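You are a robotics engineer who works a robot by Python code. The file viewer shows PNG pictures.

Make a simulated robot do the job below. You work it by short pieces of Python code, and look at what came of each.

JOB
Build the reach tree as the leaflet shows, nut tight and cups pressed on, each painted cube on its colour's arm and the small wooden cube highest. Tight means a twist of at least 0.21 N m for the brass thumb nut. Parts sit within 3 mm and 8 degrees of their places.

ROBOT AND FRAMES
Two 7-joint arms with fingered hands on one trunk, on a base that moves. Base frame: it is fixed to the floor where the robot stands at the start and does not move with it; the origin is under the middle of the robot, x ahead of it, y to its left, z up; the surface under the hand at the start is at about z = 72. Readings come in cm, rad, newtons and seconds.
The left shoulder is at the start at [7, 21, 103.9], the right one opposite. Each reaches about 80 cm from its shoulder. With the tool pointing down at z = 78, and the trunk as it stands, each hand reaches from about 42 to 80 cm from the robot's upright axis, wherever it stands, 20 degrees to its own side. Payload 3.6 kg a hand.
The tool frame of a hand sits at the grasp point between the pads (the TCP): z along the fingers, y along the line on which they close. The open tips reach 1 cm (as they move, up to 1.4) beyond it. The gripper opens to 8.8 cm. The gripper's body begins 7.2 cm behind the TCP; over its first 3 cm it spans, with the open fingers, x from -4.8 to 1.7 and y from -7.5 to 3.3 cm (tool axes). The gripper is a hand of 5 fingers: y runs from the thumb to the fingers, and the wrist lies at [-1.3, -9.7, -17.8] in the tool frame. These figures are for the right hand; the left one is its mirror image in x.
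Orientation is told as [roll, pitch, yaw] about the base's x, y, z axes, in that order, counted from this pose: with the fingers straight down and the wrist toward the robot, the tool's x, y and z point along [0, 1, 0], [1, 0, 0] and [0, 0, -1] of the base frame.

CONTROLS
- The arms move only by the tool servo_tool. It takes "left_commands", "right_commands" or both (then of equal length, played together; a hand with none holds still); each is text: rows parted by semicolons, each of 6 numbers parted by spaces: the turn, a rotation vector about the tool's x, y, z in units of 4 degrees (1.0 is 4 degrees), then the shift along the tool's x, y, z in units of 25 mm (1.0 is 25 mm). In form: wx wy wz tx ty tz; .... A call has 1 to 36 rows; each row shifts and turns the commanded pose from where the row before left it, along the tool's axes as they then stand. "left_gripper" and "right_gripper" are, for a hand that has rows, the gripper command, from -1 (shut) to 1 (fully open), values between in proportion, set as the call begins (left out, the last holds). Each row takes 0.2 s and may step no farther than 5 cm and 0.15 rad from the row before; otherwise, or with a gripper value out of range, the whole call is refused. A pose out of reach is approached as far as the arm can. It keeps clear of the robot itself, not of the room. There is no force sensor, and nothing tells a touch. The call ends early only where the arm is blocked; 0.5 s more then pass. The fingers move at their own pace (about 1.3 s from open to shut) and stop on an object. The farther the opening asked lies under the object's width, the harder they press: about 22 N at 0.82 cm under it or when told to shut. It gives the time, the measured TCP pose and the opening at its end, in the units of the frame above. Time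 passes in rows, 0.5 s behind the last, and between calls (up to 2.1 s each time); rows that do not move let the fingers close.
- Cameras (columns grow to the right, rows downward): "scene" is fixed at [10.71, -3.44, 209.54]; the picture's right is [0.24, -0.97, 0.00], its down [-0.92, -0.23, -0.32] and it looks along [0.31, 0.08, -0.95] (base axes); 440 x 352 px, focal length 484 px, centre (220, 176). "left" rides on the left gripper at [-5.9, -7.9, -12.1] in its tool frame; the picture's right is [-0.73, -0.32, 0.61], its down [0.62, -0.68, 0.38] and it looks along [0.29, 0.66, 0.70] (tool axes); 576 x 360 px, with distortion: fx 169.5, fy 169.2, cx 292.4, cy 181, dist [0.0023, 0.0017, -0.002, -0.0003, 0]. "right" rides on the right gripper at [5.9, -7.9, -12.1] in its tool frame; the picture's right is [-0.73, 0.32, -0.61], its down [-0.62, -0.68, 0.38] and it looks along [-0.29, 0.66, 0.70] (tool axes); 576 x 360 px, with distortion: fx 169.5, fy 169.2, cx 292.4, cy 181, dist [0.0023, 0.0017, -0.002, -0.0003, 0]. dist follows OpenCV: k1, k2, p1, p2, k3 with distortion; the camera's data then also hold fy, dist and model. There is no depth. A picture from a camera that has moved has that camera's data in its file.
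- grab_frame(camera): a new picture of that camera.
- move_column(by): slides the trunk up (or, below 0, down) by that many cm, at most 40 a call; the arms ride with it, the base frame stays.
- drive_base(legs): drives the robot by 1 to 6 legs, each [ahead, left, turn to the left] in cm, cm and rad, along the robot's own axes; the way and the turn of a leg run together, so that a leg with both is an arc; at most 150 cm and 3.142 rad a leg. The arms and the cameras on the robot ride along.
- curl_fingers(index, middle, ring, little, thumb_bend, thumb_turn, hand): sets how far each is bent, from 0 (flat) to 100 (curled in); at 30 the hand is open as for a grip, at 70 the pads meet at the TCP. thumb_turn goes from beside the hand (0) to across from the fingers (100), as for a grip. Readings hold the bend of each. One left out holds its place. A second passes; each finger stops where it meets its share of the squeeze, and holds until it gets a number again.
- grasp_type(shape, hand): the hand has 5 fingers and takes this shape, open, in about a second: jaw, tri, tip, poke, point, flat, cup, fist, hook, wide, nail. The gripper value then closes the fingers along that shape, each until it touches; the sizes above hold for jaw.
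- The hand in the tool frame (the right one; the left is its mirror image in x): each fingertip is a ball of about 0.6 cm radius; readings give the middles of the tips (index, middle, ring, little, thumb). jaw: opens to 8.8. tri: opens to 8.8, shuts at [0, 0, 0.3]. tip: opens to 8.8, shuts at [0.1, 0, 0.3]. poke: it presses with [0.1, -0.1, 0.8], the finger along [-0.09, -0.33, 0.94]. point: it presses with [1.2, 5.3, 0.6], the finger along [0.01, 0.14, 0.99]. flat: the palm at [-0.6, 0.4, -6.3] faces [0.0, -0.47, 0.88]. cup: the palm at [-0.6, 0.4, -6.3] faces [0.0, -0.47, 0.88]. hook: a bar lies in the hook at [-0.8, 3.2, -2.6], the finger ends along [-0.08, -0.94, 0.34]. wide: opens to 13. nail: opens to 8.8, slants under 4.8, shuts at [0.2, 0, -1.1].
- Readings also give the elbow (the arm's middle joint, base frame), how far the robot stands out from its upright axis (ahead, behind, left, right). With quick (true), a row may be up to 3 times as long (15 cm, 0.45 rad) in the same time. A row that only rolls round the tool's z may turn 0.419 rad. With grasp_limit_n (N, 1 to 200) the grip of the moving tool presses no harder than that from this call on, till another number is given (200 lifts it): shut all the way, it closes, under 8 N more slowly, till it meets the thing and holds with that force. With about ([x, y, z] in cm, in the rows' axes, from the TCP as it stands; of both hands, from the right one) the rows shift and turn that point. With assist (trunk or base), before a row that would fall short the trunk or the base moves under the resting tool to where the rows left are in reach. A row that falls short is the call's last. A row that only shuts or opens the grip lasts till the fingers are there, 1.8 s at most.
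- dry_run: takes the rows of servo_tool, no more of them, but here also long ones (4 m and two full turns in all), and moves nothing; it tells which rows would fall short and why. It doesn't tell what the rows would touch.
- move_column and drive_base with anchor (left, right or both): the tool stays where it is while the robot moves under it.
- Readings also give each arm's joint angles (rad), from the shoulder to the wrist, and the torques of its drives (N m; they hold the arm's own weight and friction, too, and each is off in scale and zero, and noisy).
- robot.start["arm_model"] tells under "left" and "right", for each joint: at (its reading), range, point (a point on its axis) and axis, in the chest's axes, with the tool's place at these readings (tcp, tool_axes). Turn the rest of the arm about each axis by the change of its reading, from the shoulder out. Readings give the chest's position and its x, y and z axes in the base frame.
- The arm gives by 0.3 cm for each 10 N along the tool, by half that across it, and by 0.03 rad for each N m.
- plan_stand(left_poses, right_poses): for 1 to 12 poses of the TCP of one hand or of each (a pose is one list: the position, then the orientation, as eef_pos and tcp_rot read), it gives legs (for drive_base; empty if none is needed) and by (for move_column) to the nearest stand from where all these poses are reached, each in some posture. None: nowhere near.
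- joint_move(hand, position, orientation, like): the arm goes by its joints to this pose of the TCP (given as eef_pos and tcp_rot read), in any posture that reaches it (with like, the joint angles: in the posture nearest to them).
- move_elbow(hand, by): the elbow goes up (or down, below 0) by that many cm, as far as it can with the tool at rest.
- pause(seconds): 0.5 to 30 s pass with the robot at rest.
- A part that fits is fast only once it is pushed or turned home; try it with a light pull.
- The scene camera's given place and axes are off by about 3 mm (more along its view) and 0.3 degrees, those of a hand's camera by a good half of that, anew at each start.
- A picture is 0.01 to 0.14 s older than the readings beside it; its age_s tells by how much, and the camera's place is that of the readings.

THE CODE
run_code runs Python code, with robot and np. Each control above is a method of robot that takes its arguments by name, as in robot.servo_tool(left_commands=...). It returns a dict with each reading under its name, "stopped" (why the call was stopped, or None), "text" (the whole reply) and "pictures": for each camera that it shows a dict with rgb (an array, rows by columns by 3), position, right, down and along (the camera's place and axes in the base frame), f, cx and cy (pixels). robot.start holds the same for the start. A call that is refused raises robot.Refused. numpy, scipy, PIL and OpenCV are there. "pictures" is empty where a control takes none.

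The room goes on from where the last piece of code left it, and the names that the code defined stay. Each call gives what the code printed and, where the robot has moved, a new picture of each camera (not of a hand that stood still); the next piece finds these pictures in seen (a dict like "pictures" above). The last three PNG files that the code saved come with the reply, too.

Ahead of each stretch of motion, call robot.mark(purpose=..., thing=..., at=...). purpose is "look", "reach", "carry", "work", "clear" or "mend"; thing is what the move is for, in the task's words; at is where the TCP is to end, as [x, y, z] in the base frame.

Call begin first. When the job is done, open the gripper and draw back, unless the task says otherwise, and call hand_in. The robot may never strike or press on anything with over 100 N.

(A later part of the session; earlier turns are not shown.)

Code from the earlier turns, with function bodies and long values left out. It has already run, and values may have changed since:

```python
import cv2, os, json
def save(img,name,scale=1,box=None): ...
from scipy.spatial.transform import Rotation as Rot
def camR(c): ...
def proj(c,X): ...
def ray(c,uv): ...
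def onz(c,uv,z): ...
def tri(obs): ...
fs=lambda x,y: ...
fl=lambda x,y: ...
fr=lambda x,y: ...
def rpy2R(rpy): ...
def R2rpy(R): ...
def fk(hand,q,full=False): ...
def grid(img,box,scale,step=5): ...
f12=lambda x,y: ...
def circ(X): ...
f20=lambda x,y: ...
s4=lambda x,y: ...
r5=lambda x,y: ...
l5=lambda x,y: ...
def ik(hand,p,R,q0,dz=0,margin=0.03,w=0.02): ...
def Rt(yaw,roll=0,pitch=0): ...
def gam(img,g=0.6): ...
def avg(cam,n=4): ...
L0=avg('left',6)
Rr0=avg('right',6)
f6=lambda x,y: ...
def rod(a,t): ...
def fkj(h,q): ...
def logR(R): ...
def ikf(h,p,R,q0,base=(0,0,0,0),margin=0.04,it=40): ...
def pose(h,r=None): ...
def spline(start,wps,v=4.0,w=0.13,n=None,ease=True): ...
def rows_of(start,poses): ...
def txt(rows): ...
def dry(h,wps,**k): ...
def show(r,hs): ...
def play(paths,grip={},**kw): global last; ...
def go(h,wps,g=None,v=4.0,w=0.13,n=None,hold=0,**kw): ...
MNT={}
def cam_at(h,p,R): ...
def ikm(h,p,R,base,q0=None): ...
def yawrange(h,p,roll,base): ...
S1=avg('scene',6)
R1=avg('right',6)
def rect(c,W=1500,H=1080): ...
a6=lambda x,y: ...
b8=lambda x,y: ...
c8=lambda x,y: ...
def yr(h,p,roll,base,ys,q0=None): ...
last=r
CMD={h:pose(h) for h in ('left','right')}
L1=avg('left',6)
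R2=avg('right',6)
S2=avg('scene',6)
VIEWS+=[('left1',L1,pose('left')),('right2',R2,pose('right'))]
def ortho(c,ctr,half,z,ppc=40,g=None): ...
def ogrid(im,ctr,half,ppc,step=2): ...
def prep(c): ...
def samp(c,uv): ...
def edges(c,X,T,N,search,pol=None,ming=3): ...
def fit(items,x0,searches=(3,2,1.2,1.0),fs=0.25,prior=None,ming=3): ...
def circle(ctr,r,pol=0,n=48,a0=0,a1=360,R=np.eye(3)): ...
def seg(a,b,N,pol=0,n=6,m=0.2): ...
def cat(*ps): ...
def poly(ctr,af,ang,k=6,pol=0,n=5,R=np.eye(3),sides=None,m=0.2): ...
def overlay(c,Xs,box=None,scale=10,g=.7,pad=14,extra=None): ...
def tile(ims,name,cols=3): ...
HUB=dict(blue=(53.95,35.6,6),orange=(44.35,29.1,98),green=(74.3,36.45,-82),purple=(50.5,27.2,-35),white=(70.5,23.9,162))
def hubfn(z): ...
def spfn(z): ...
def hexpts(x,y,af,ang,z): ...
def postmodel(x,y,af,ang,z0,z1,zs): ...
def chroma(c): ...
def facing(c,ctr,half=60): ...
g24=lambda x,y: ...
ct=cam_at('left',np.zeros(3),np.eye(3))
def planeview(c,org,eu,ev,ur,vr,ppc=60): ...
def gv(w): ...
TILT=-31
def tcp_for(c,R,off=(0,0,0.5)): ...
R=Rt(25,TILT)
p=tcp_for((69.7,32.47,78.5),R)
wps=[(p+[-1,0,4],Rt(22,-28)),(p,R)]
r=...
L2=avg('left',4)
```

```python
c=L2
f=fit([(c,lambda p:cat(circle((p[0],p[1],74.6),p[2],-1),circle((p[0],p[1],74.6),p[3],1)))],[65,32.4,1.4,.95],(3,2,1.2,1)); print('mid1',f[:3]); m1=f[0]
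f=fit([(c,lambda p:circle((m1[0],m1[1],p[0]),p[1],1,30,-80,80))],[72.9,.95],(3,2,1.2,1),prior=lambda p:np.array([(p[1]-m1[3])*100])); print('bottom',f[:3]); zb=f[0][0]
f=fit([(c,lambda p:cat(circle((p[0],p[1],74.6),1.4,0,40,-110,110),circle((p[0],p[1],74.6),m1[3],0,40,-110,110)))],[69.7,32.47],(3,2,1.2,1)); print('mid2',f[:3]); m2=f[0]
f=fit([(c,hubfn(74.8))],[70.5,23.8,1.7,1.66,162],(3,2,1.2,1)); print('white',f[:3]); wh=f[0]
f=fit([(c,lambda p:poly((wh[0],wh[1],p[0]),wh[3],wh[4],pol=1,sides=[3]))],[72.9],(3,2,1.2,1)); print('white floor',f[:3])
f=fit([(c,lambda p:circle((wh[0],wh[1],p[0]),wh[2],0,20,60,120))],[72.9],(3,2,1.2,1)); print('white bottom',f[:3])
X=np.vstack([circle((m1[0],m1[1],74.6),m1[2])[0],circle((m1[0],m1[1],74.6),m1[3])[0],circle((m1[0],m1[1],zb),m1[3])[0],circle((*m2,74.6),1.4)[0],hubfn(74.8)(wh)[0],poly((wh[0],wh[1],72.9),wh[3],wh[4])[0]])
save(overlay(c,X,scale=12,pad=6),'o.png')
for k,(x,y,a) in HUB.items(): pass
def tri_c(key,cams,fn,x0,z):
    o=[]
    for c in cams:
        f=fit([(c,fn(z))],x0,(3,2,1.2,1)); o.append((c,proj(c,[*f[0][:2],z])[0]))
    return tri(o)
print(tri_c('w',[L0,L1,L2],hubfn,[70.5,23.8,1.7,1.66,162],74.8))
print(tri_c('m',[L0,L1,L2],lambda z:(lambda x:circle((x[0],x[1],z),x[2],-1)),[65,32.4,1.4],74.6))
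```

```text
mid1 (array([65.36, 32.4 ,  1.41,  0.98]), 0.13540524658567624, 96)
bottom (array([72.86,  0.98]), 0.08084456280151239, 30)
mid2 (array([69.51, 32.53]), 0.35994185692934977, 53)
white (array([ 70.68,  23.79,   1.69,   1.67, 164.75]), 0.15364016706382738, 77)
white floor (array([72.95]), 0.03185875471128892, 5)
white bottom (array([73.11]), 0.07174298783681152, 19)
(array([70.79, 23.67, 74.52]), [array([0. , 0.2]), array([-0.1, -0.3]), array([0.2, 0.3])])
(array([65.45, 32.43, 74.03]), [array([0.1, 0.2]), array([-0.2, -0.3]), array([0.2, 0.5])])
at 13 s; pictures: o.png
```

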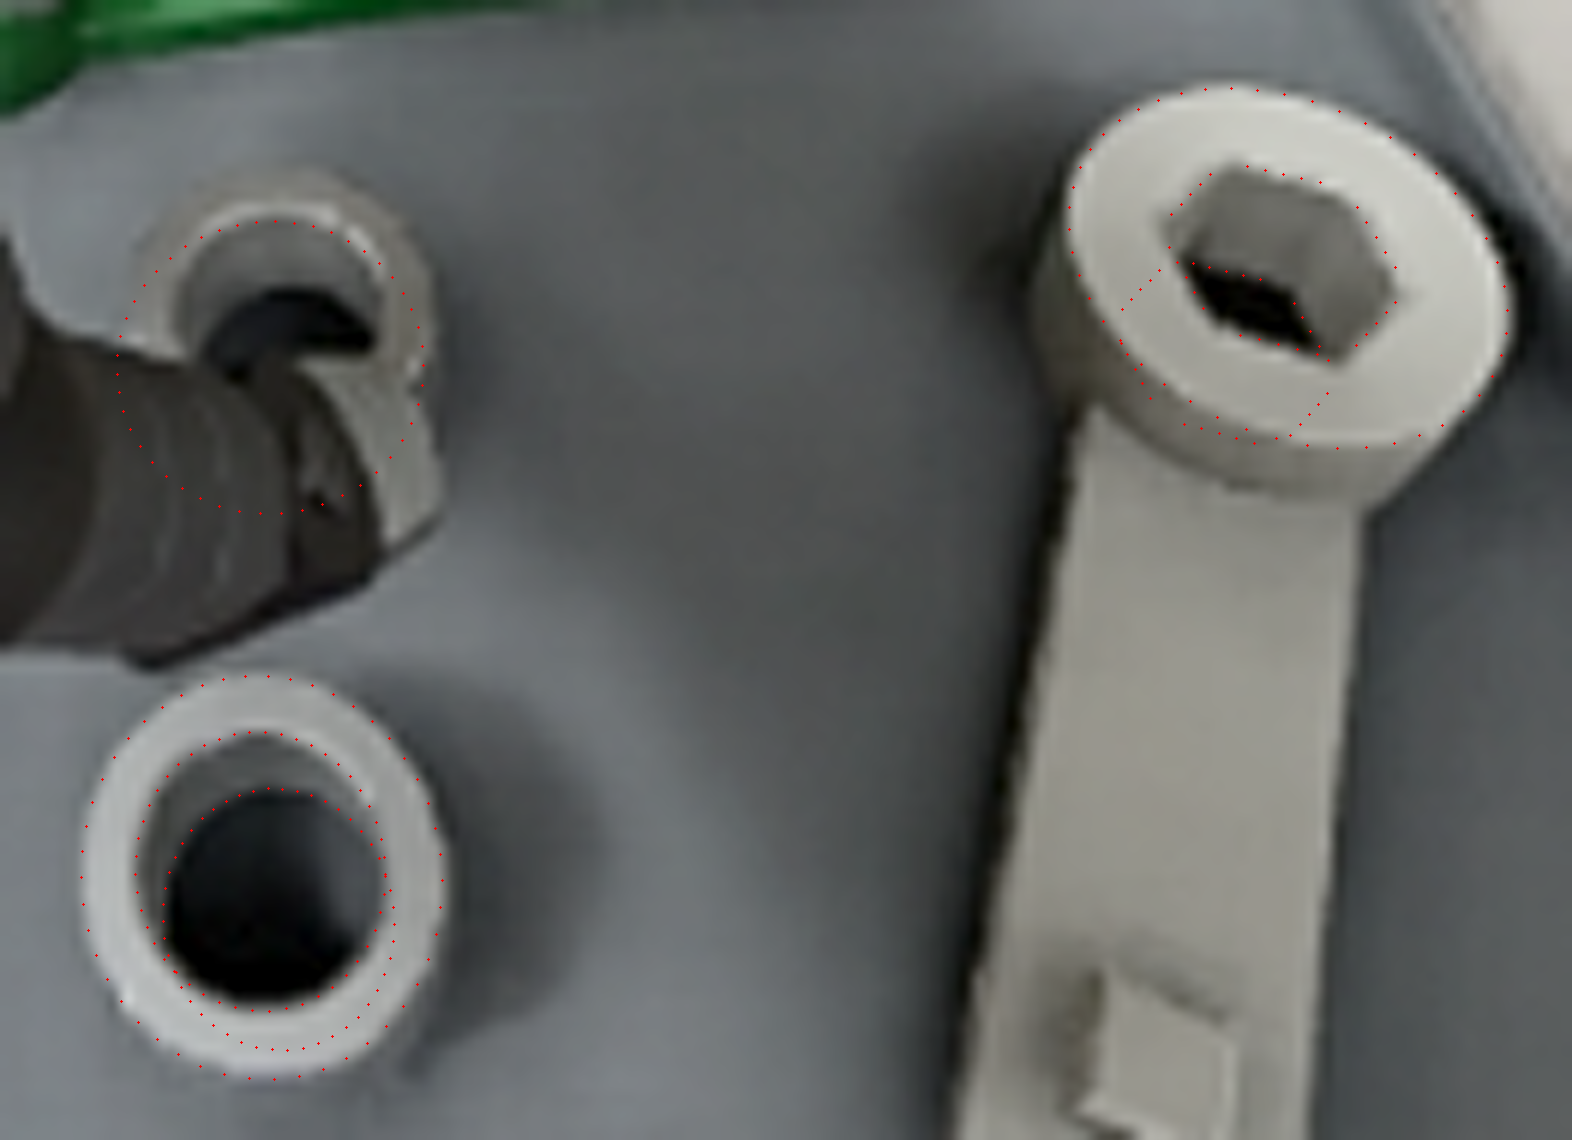

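```python
def ball(c,ctr,r=0.6,n=24):
    d=np.array(ctr)-c['position'];d/=np.linalg.norm(d);u=np.cross(d,[0.3,0.1,1]);u/=np.linalg.norm(u);v=np.cross(d,u)
    return circle(ctr,r,0,n,R=np.stack([u,v,d],1))
def toolcam(h,c):
    d=cam_at(h,np.zeros(3),np.eye(3)); d['rgb']=c['rgb']; return d
ims=[]
for c,tips in [(L2,last['left_fingertips']),(L1,[[-0.72,4.94,0.22],[0.65,4.9,0.29],0,0,[-0.01,-5.01,0.07]])]:
    t=toolcam('left',c); ims.append(overlay(t,np.vstack([ball(t,tips[i])[0] for i in (0,1)]),scale=20,pad=8,g=.55)); ims.append(overlay(t,ball(t,tips[4])[0],scale=20,pad=10,g=.55))
tile(ims,'o.png',2)
for n,c,ps in VIEWS:
    if ps is not None: print(n,ps[1].T@(c['position']-ps[0]),np.degrees(logR((camR(c)@ps[1])@MNT[n[:-1]][1].T)))
```

```text
left0 [ -5.78  -7.98 -12.1 ] [0. 0. 0.]
right0 [  5.85  -7.96 -12.05] [0. 0. 0.]
right1 [  5.83  -7.91 -12.2 ] [ 0.1  -0.06  0.11]
left1 [ -5.57  -7.96 -12.04] [-0.1  -0.14 -0.08]
right2 [  5.89  -7.94 -12.23] [ 0.04 -0.    0.09]
left2 [ -5.69  -7.85 -12.09] [-0.18 -0.08 -0.09]
at 13 s; pictures: o.png
```

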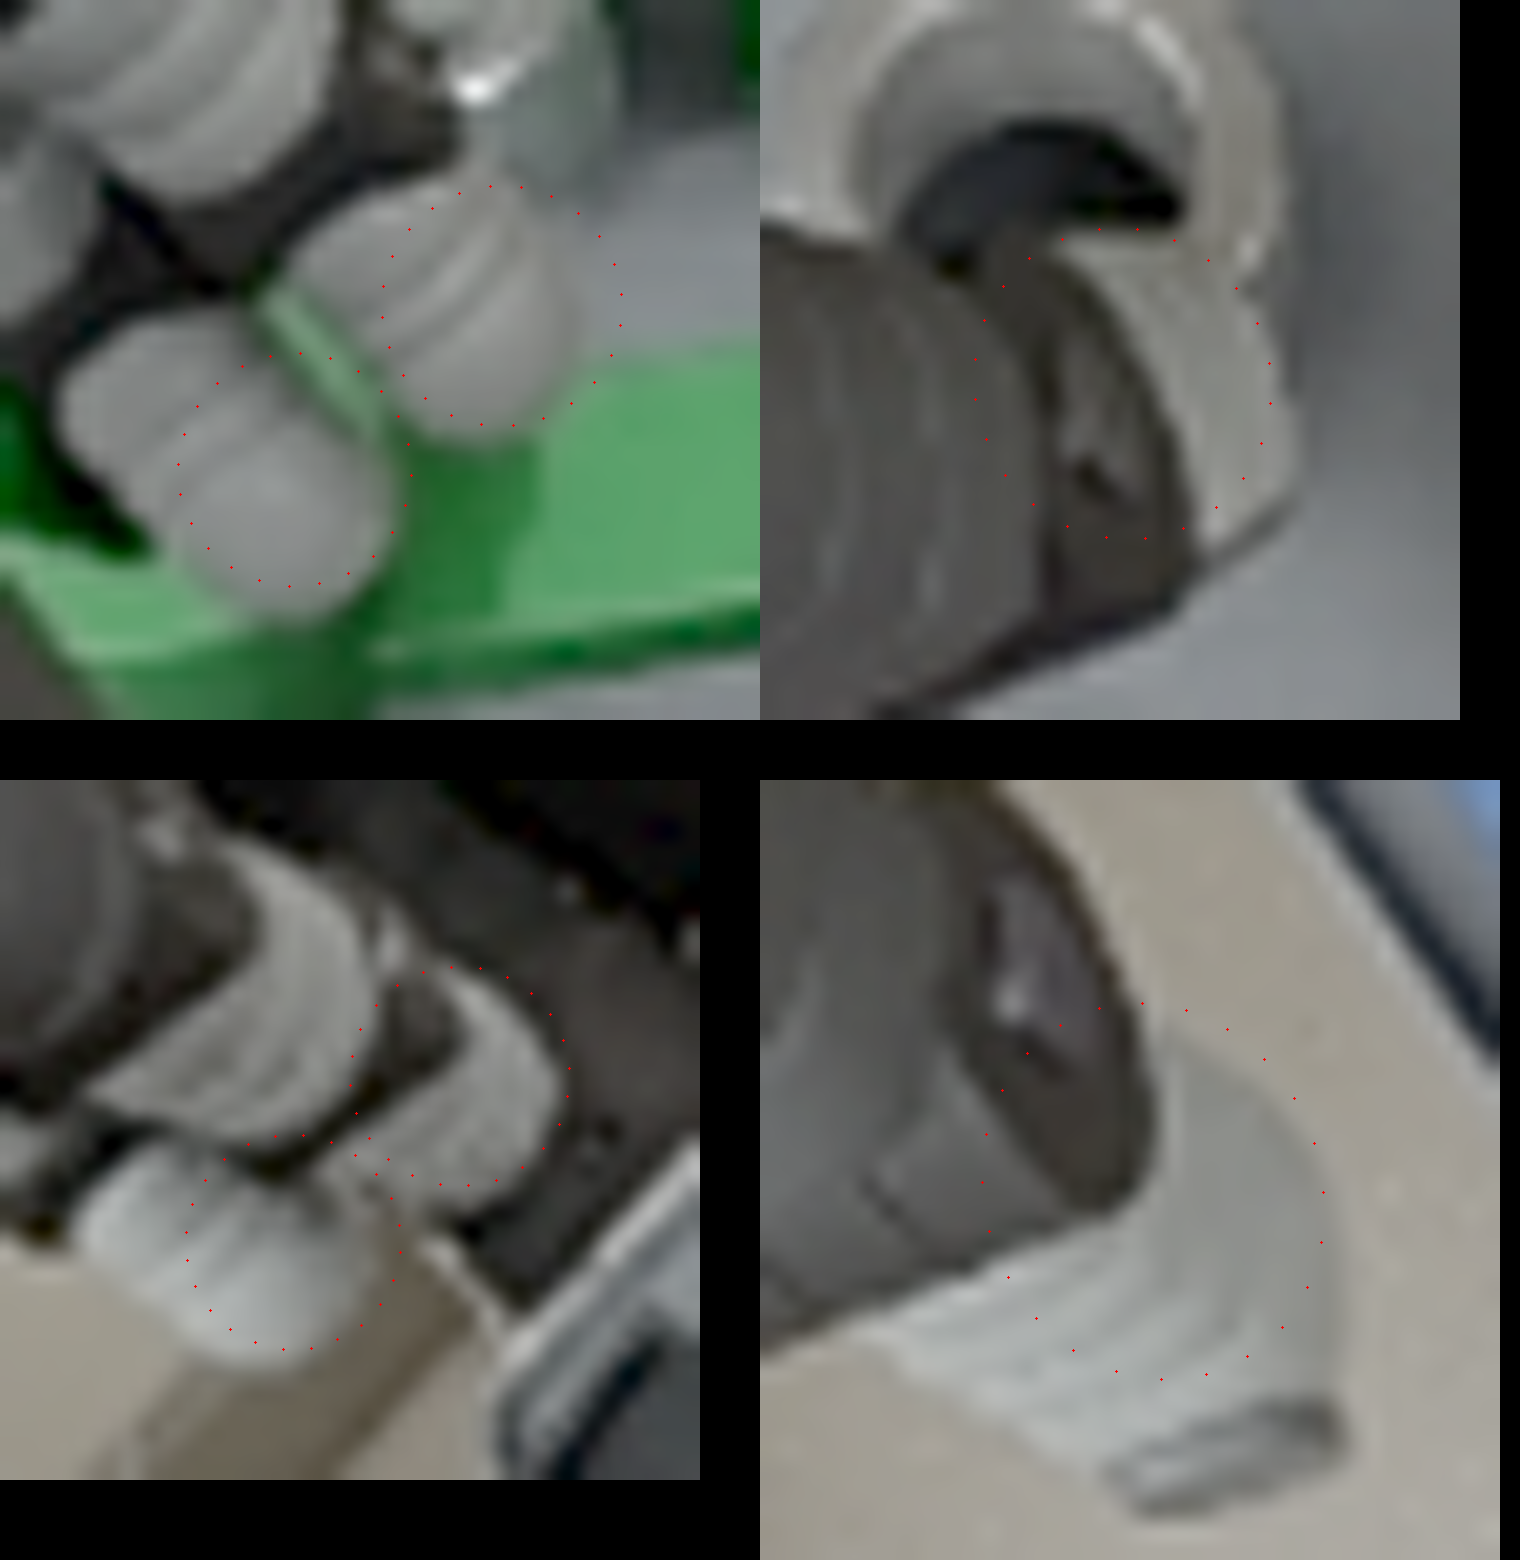

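```python
def orthon(A):
    U,_,V=np.linalg.svd(A); return U@V
MNT={'left':(np.array([-5.9,-7.9,-12.1]),orthon(np.mean([camR(c)@ps[1] for n,c,ps in VIEWS if n[:4]=='left'],0))),
     'right':(np.array([5.9,-7.9,-12.1]),orthon(np.mean([camR(c)@ps[1] for n,c,ps in VIEWS if n[:5]=='right'],0)))}
def pose_cam(h,c):
    t,A=MNT[h]; R=orthon(camR(c).T@A); return np.array(c['position'])-R@t,R
def look(h,n=4,sync=True):
    c=avg(h,n); pc=pose_cam(h,c)
    print(h,'cam-pose',pc[0],np.degrees(R2rpy(pc[1])).round(1),'vs cmd',(pc[0]-CMD[h][0]).round(2))
    if sync: CMD[h]=pc
    return c
c=look('left')
ZS=74.5
f=fit([(c,lambda p:cat(circle((p[0],p[1],ZS),1.42,0,30,-110,60),circle((p[0],p[1],ZS),0.98,1,30,-100,100)))],[70.03,32.47],(1.5,1.2,1)); print('mid2',f[:3]); m2=f[0]
save(overlay(c,np.vstack([circle((*m2,ZS),1.4)[0],circle((*m2,ZS),1)[0],circle((*m2,72.7),1)[0]]),scale=20,pad=8),'o.png')
r3=avg('right',1); print(r3['position'],R2['position'],R1['position'], last['right_eef_pos'])
for nm,cc in (('R1',R1),('R2',R2),('r3',r3)): print(nm,pose_cam('right',cc)[0])
```

```text
left cam-pose [69.38 32.92 78.97] [-30.9  -0.1  25. ] vs cmd [-0.21  0.22  0.04]
mid2 (array([70.06, 32.47]), 0.10478006417721407, 54)
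[ 56.04 -29.21 107.65] [ 56.03 -29.18 107.66] [ 56.29 -29.08 107.56] [59.78, -22.09, 94.15]
R1 [ 60.1  -22.04  94.16]
R2 [ 59.81 -22.12  94.26]
r3 [ 59.82 -22.14  94.26]
at 13 s; pictures: o.png
```

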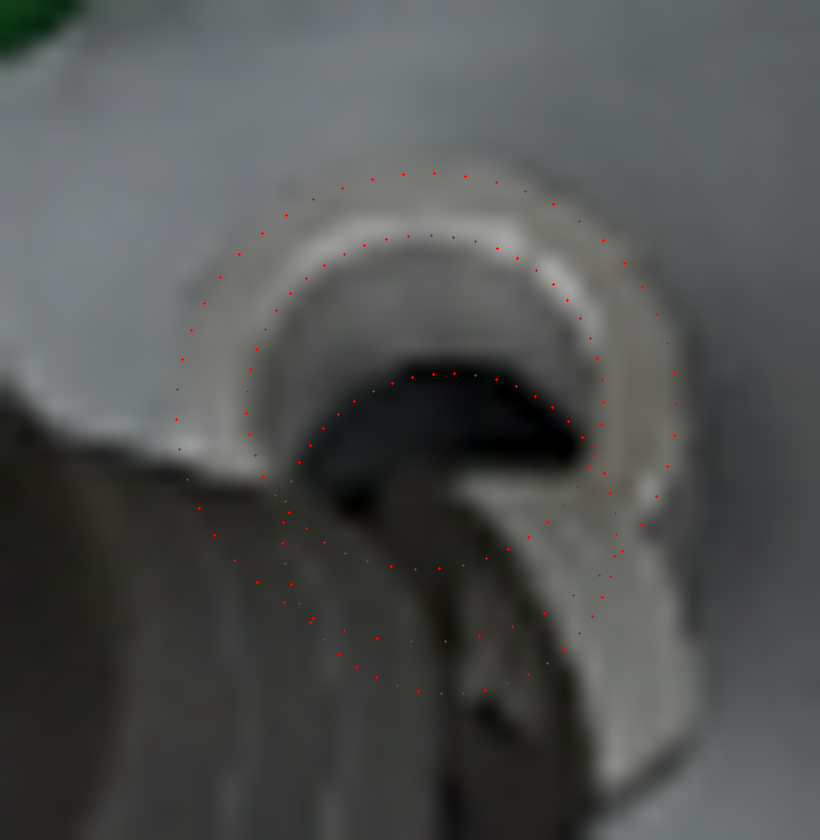

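```python
OFF=(0,-0.05,0.3)
R=Rt(25,TILT); p=tcp_for((70.08,32.47,73.88),R,OFF)
robot.mark(purpose='reach',thing='first spacer',at=list(p))
r=go('left',[(p+[0,0,2.2],R),(p,R)],v=1.5)
c1=look('left',sync=False)
save(gam(c1['rgb'],.7),'l0.png',10,(250,150,350,260))
print(r['left_fingertips'])
```

```text
left pos [70.08 32.37 74.14] rpy [-30.9   0.   25. ] err [ 0.02 -0.26  0.  ] [0.1 0.  0. ] open 3.9 q [ 0.3   0.66 -0.33  1.36  0.76 -0.69  0.71]
t 14.8 stopped None chest [11.07, 0.05, 115.91]
left cam-pose [70.21 32.53 74.09] [-30.9  -0.   24.9] vs cmd [ 0.15 -0.1  -0.04]
[[-0.78, 2.51, 0.24], [0.68, 2.61, 0.31], [2.14, -0.62, -4.54], [3.09, -0.67, -5.19], [0.03, -2.72, 0.3]]
at 15 s; pictures: scene, left, l0.png
```

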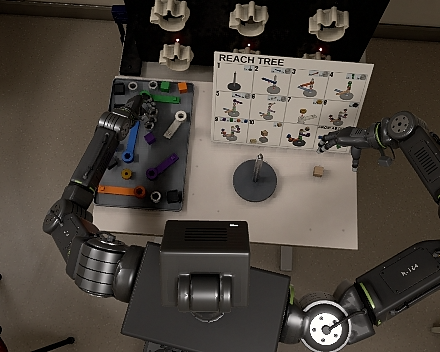

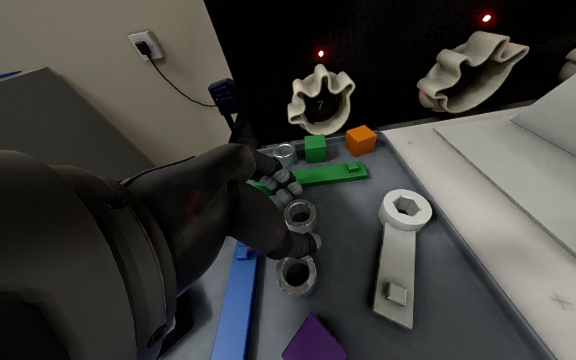

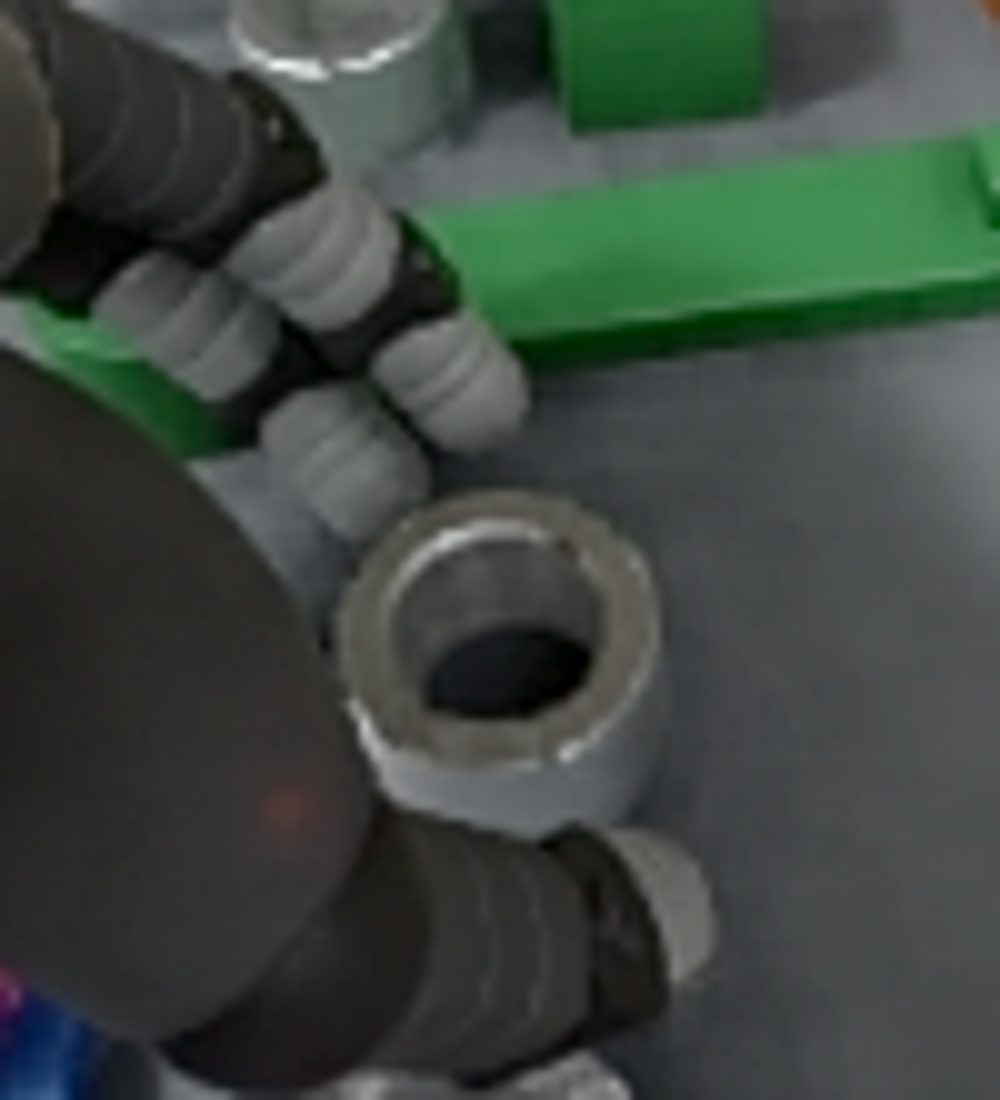

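```python
def spfit(c,x0,z,rng=(0,360)):
    fn=lambda p:cat(circle((p[0],p[1],z),p[2],0,48,*rng),circle((p[0],p[1],z),p[3],0,48,*rng))
    return fit([(c,fn)],[*x0,1.4,1.0],(2,1.5,1.2,1))
f=spfit(c1,(70.2,32.4),ZS); print(f[:3]); m=f[0]
fb=fit([(c1,lambda p:circle((m[0],m[1],p[0]),m[3],1,20,-25,50))],[72.8],(2,1.5,1)); print(fb[:3])
fw=fit([(c1,hubfn(74.6))],[70.8,23.7,1.7,1.66,164],(3,2,1.2,1)); print('white',fw[:3])
fw2=fit([(L2,hubfn(74.6))],[70.8,23.7,1.7,1.66,164],(3,2,1.2,1)); print('white',fw2[:3])
print(tri([(c1,proj(c1,[*fw[0][:2],74.6])[0]),(L2,proj(L2,[*fw2[0][:2],74.6])[0])]))
print(tri([(c1,proj(c1,[*m[:2],ZS])[0]),(L2,proj(L2,[*m2[:2],ZS])[0])]))
p_,R_=pose_cam('left',c1); print(np.array(last['left_fingertips'])@R_.T+p_)
save(overlay(c1,np.vstack([circle((*m[:2],ZS),m[2])[0],circle((*m[:2],ZS),m[3])[0],circle((*m[:2],fb[0][0]),m[3])[0]]),scale=20,pad=8),'o.png')
```

```text
(array([70.12, 32.39,  1.43,  0.95]), 0.14548415421010175, 91)
(array([72.92]), 0.0844111313426947, 20)
white (array([ 70.8 ,  23.68,   1.7 ,   1.64, 161.37]), 0.13341776719051068, 78)
white (array([ 70.79,  23.71,   1.7 ,   1.69, 164.77]), 0.15314118488562908, 77)
(array([70.71, 23.77, 74.75]), [array([-0.1, -0. ]), array([0., 0.])])
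(array([70.05, 32.42, 74.58]), [array([-0.5,  0.3]), array([ 0.4, -0.2])])
[[72.82 32.87 74.29]
 [72.4  34.02 73.48]
 [67.89 36.05 76.89]
 [67.36 37.07 76.96]
 [67.8  31.27 73.82]]
at 15 s; pictures: o.png
```

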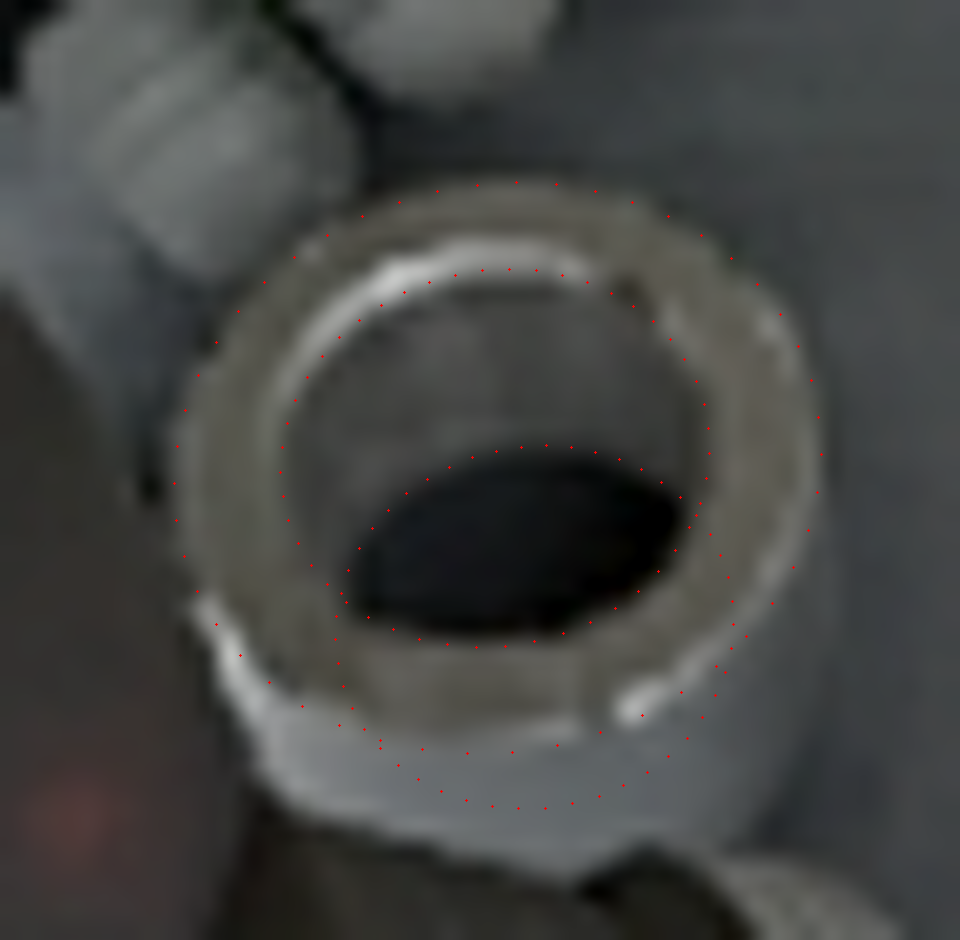

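```python
def grip(h,g,lim=None,rows=1):
    kw={} if lim is None else dict(grasp_limit_n=lim)
    r=play({h:[CMD[h]]*rows},{h:g},**kw); print('  tips',r[h+'_fingertips']); return r
r=grip('left',-1,14)
c2=look('left',sync=False)
f=spfit(c2,(70.15,32.4),74.6); print(f[:3])
robot.mark(purpose='carry',thing='first spacer',at=[56.1,-2.7,75])
p,R=CMD['left']
r=go('left',[(p+[0,0,5],R)],v=2.0)
c3=look('left',sync=False); print(r['left_fingertips'])
tile([gam(c['rgb'][170:260,260:340],.7).repeat(9,0).repeat(9,1) for c in (c2,c3)],'o.png')
```

```text
left pos [70.08 32.38 74.16] rpy [-30.9  -0.1  25. ] err [ 0.02 -0.25  0.02] [ 0.2 -0.1  0. ] open 2.16 q [ 0.3   0.66 -0.33  1.36  0.76 -0.69  0.72]
t 16.7 stopped None chest [11.06, 0.05, 115.91]
  tips [[-0.81, 1.69, 0.43], [0.78, 1.74, 0.33], [2.09, -0.58, -5.18], [2.95, -0.68, -5.62], [-0.06, -1.71, 0.34]]
left cam-pose [70.2  32.55 74.12] [-30.9  -0.1  24.9] vs cmd [ 0.14 -0.08 -0.02]
(array([70.08, 32.37,  1.42,  0.94]), 0.20213442437758217, 79)
left pos [70.17 32.26 79.13] rpy [-30.9   0.   25. ] err [ 0.11 -0.37 -0.01] [0.1 0.  0. ] open 2.12 q [ 0.31  0.71 -0.29  1.5   0.74 -0.81  0.8 ]
t 18.0 stopped None chest [11.07, 0.06, 115.91]
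left cam-pose [70.15 32.42 79.12] [-31.    0.1  25. ] vs cmd [ 0.09 -0.21 -0.02]
[[-0.7, 1.54, 0.25], [0.75, 1.75, 0.39], [2.06, -0.37, -5.58], [3.04, -0.54, -5.99], [-0.23, -1.62, 0.17]]
at 18 s; pictures: scene, left, o.png
```

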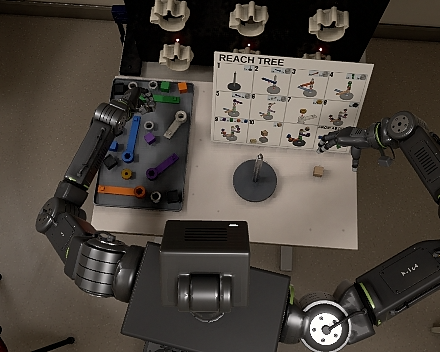

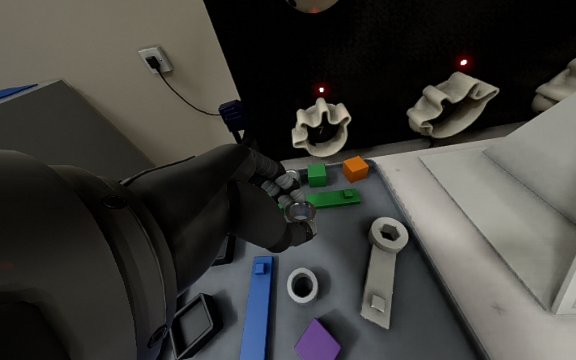

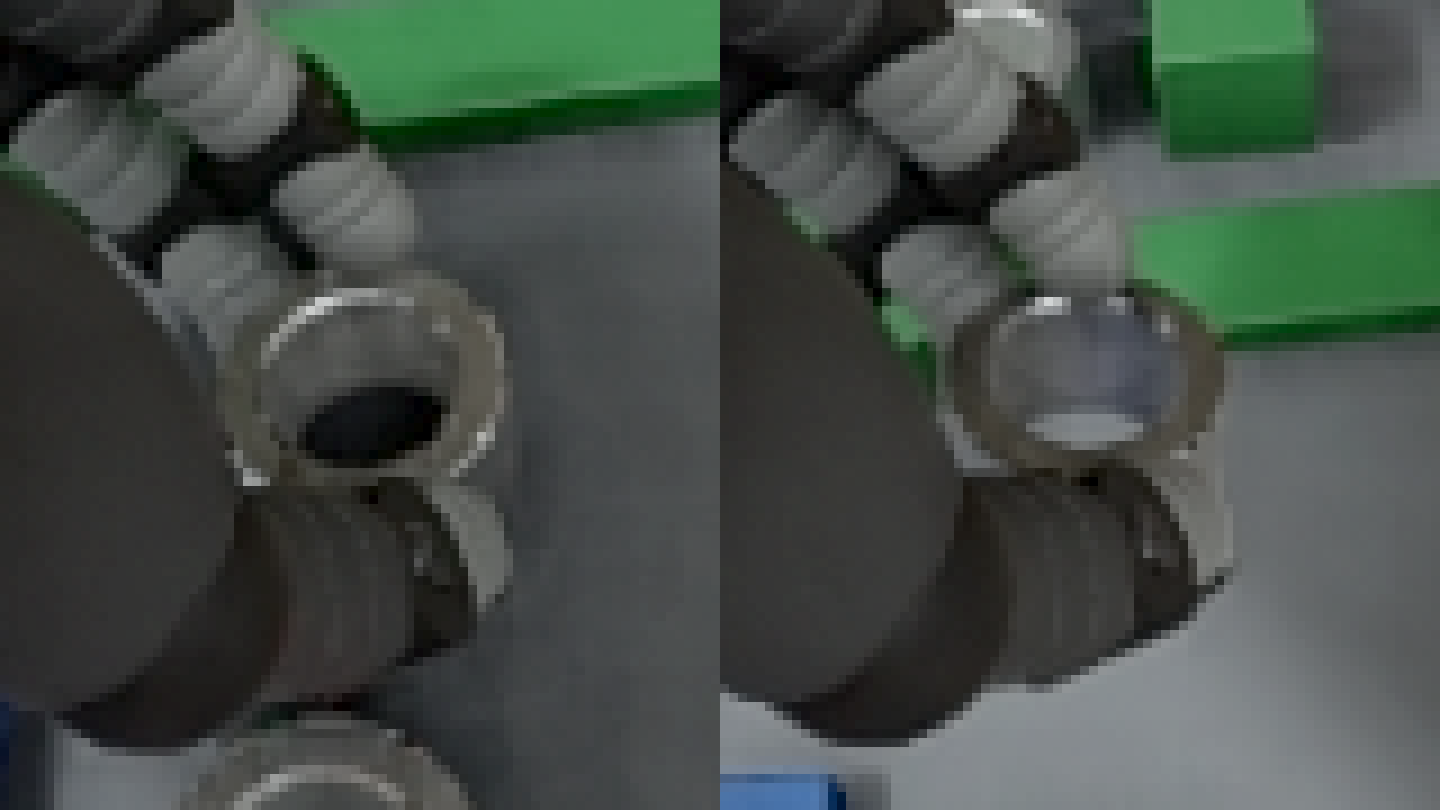

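```python
def Rv(a,b): return Rot.from_rotvec(np.radians([a,b,0])).as_matrix()
HS=1.7
def ringmodel(p,yaw,H=HS):
    Rr_=Rv(p[3],p[4])@rod([0,0,1],np.radians(yaw)); top=np.array(p[:3])
    return cat(circle(top,1.40,0,24,-130,-20,Rr_),circle(top,1.40,0,24,60,130,Rr_),circle(top,0.96,0,40,0,360,Rr_),circle(top-Rr_[:,2]*H,0.96,0,12,-35,20,Rr_))
c=c3
f=fit([(c,lambda p:ringmodel(p,25))],[70.1,32.3,79.6,-5,12],(2.5,2,1.5,1)); print(f[:3])
c4=avg('left',4); print(np.abs(c4['rgb'].astype(int)-c3['rgb'])[190:240,280:320].mean())
save(overlay(c,ringmodel(f[0],25)[0],scale=24,pad=10),'o.png')
```

```text
(array([70.07, 32.22, 79.81,  6.41, 13.49]), 0.168598282726852, 92)
0.499
at 18 s; pictures: o.png
```

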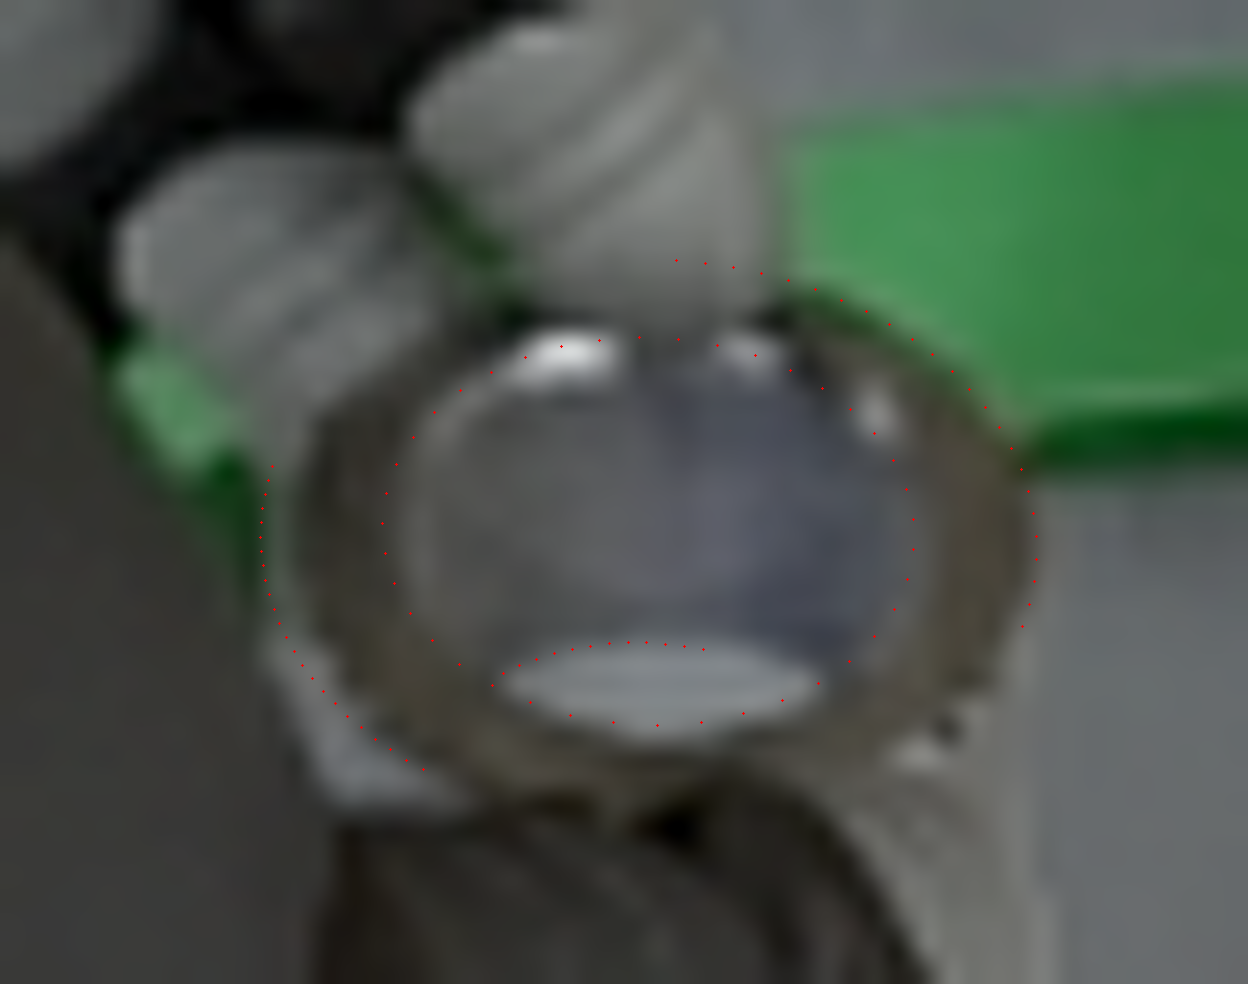

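```python
def held_from(h,c,top,Robj):
    p_,R_=pose_cam(h,c); return R_.T@(np.array(top)-p_),R_.T@Robj
def minrot(a,b):
    v=np.cross(a,b); s=np.linalg.norm(v); return np.eye(3) if s<1e-9 else rod(v/s,np.arctan2(s,a@b))
def upright(H,R):
    return minrot((R@H[1])[:,2],np.array([0,0,1.]))@R
H=held_from('left',c3,f[0][:3],Rv(*f[0][3:5])); print(H[0])
CMD['left']=pose_cam('left',c3)
Rp=upright(H,Rt(0,TILT)); print(np.degrees(R2rpy(Rp)))
POST=np.array([56.2,-2.7]); 
pt=np.r_[POST,97.6]-Rp@H[0]
wps=[((65,27,89),Rt(17,-34)),((58,10,98),upright(H,Rt(5,TILT))),(pt,Rp)]
r=dry('left',wps)
def simq(h,ps,q=None):
    q=np.array(last[h+'_joint angles']) if q is None else q; ch=np.array(last['chest position']); b=(ch[0]-.5,ch[1]-.25,0,ch[2]-103.8)
    for p,R in ps:
        q,e=ikf(h,p,R,q,b); el=fkj(h,q)[3][3]+ch
    print('q',q,'e',round(e,2),'elbow',el); return q
q=simq('left',spline(CMD['left'],wps)); q=simq('left',spline(wps[-1],[(pt-[0,0,22],Rp)]),q)
```

```text
[-0.48 -0.15 -0.52]
[-42.56  -9.4    0.95]
every row is in reach
left fingertips at the last pose, as now bent (base frame): [[57.9, -3.3, 97.5], [58.4, -2.3, 96.4], [55.6, 2.6, 99.5], [55.5, 3.6, 99.1], [54.9, -3.0, 96.7]]
q [ 0.41  0.34 -0.66  2.28  0.33 -1.28  1.19] e 0.0 elbow [31.82 29.67 89.92]
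q [ 0.11  0.36 -0.76  1.78  0.12 -0.56  1.12] e 0.0 elbow [23.3  29.98 87.  ]
at 18 s; pictures: scene
```

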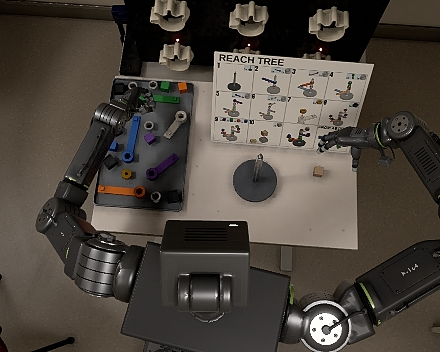

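```python
r=robot.move_elbow(hand='left',by=13); last=r; print(r['stopped'],r['left_elbow'],r['left_joint angles'],r['left_eef_pos'],r['left_fingertips'])
q=simq('left',spline(CMD['left'],wps)); q=simq('left',spline(wps[-1],[(pt-[0,0,22],Rp)]),q)
r=dry('left',wps)
if 'every row' in r['text']:
    r=go('left',wps,v=3.5); print(r['left_elbow'],r['left_fingertips'])
    cl=look('left'); cr=look('right')
    tile([gam(cl['rgb'][160:280,250:370],.7).repeat(7,0).repeat(7,1),gam(cr['rgb'][30:150,215:335],.7).repeat(7,0).repeat(7,1)],'o.png')
```

```text
None [31.98, 46.78, 106.68] [0.986, 1.079, -1.471, 1.503, 0.724, -0.407, 1.541] [70.25, 32.41, 79.17] [[-0.65, 1.37, 0.31], [0.75, 1.8, 0.42], [2.06, -0.37, -5.58], [3.04, -0.54, -5.99], [-0.14, -1.64, 0.17]]
q [ 1.07  0.71 -1.37  2.28  0.32 -1.05  1.92] e 0.0 elbow [ 40.21  38.85 104.58]
q [ 0.62  0.59 -1.45  1.78 -0.31 -0.61  2.1 ] e 0.0 elbow [33.91 35.8  94.27]
every row is in reach
left fingertips at the last pose, as now bent (base frame): [[57.8, -3.3, 97.5], [58.4, -2.4, 96.5], [55.6, 2.6, 99.5], [55.5, 3.6, 99.1], [54.9, -2.9, 96.6]]
left pos [56.66 -2.7  96.91] rpy [-42.6  -9.3   1.1] err [ 0.19 -0.01 -0.02] [-0.   0.1  0.1] open 2.1 q [ 1.1   0.71 -1.4   2.29  0.32 -1.05  1.94]
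t 23.8 stopped None chest [11.23, -0.04, 116.0]
[40.51, 38.75, 105.03] [[-0.67, 1.35, 0.22], [0.81, 1.78, 0.25], [2.06, -0.37, -5.58], [3.04, -0.54, -5.99], [0.16, -1.53, 0.23]]
left cam-pose [56.52 -2.54 96.88] [-42.6  -9.3   1.1] vs cmd [ 0.05  0.15 -0.05]
right cam-pose [ 59.9  -22.15  94.18] [19.9  0.  72. ] vs cmd [ 0.12 -0.09  0.03]
at 24 s; pictures: scene, left, o.png
```

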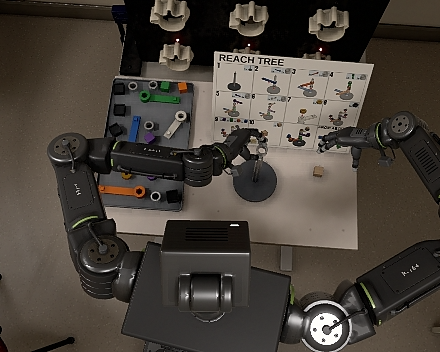

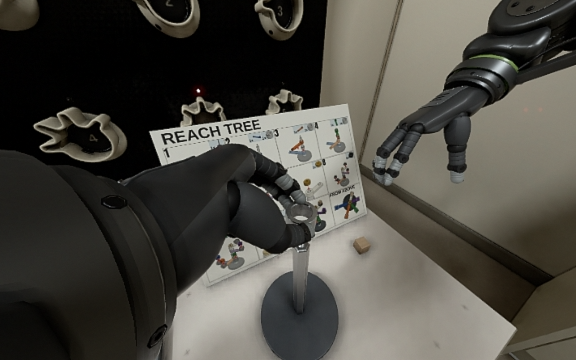

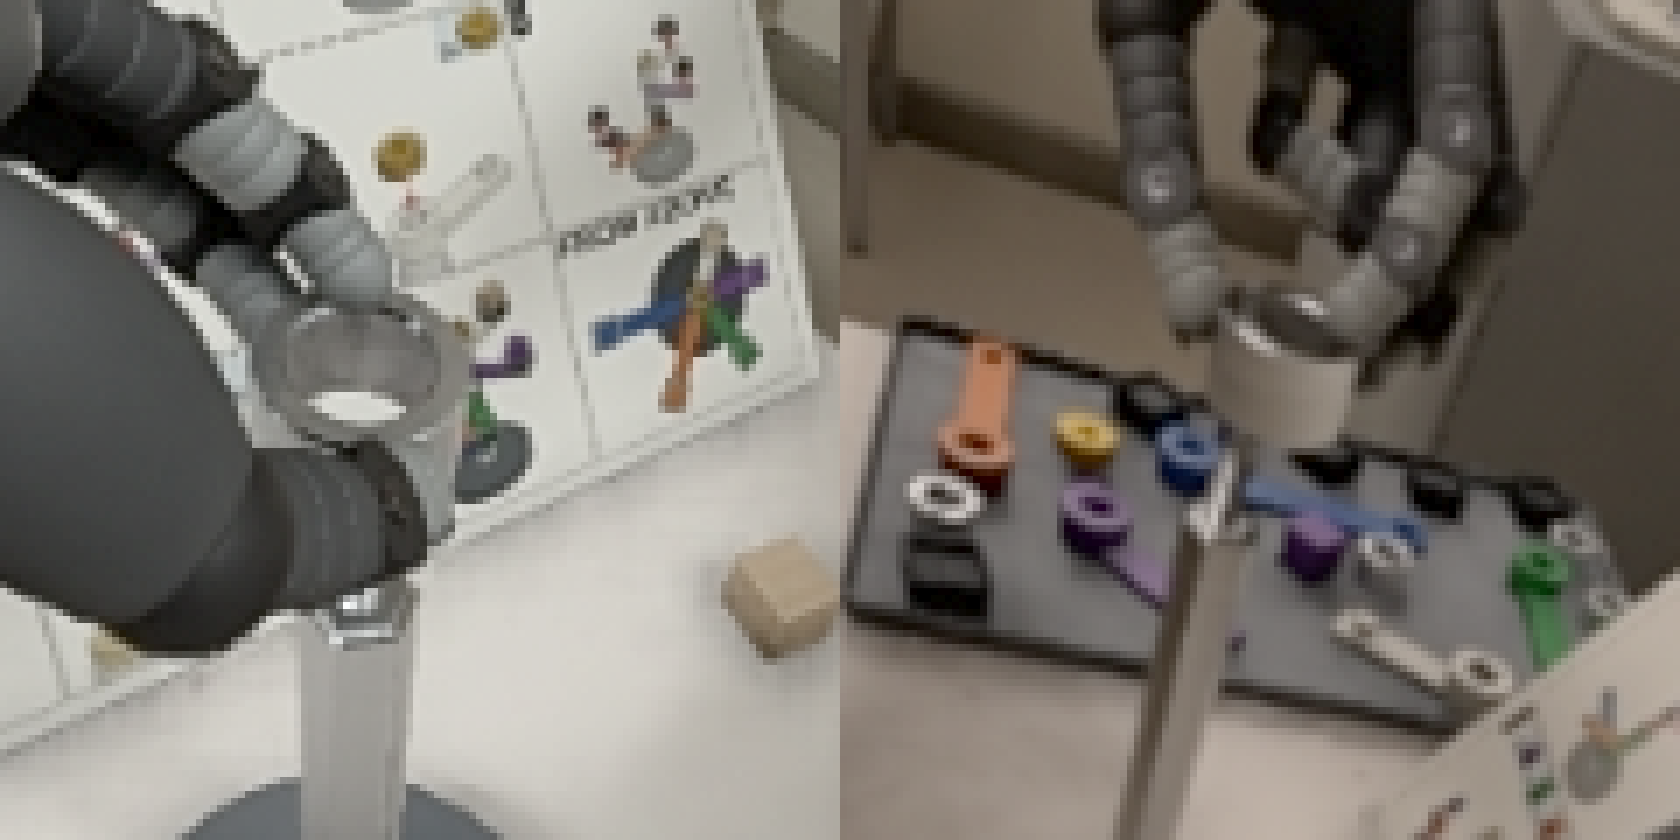

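```python
def zoom(c,box,s=16,g=.7):
    x0,y0,x1,y1=box; return cv2.resize(gam(c['rgb'][y0:y1,x0:x1],g),None,fx=s,fy=s,interpolation=cv2.INTER_CUBIC)
tile([zoom(cl,(275,190,330,265)),zoom(cr,(250,55,305,130))],'o.png')
p_,R_=CMD['left']; print(np.array(last['left_fingertips'])@R_.T+p_)
f=fit([(cl,lambda p:ringmodel(p,0))],[*(p_+R_@H[0]),0,0],(2.5,2,1.5,1)); print(f[:3]); rg=f[0]
tile([overlay(cl,ringmodel(rg,0)[0],scale=16,pad=10),overlay(cr,np.vstack([circle(rg[:3],1.4,R=Rv(*rg[3:]))[0],circle(rg[:3]-Rv(*rg[3:])[:,2]*1.7,1.4,R=Rv(*rg[3:]))[0]]),scale=16,pad=10)],'o2.png')
```

```text
[[57.82 -3.16 97.38]
 [58.38 -2.08 96.44]
 [55.61  2.73 99.5 ]
 [55.48  3.73 99.12]
 [55.05 -2.61 96.36]]
(array([55.94, -2.61, 97.78,  3.81, -2.51]), 0.2499126038191648, 90)
at 24 s; pictures: o.png, o2.png
```

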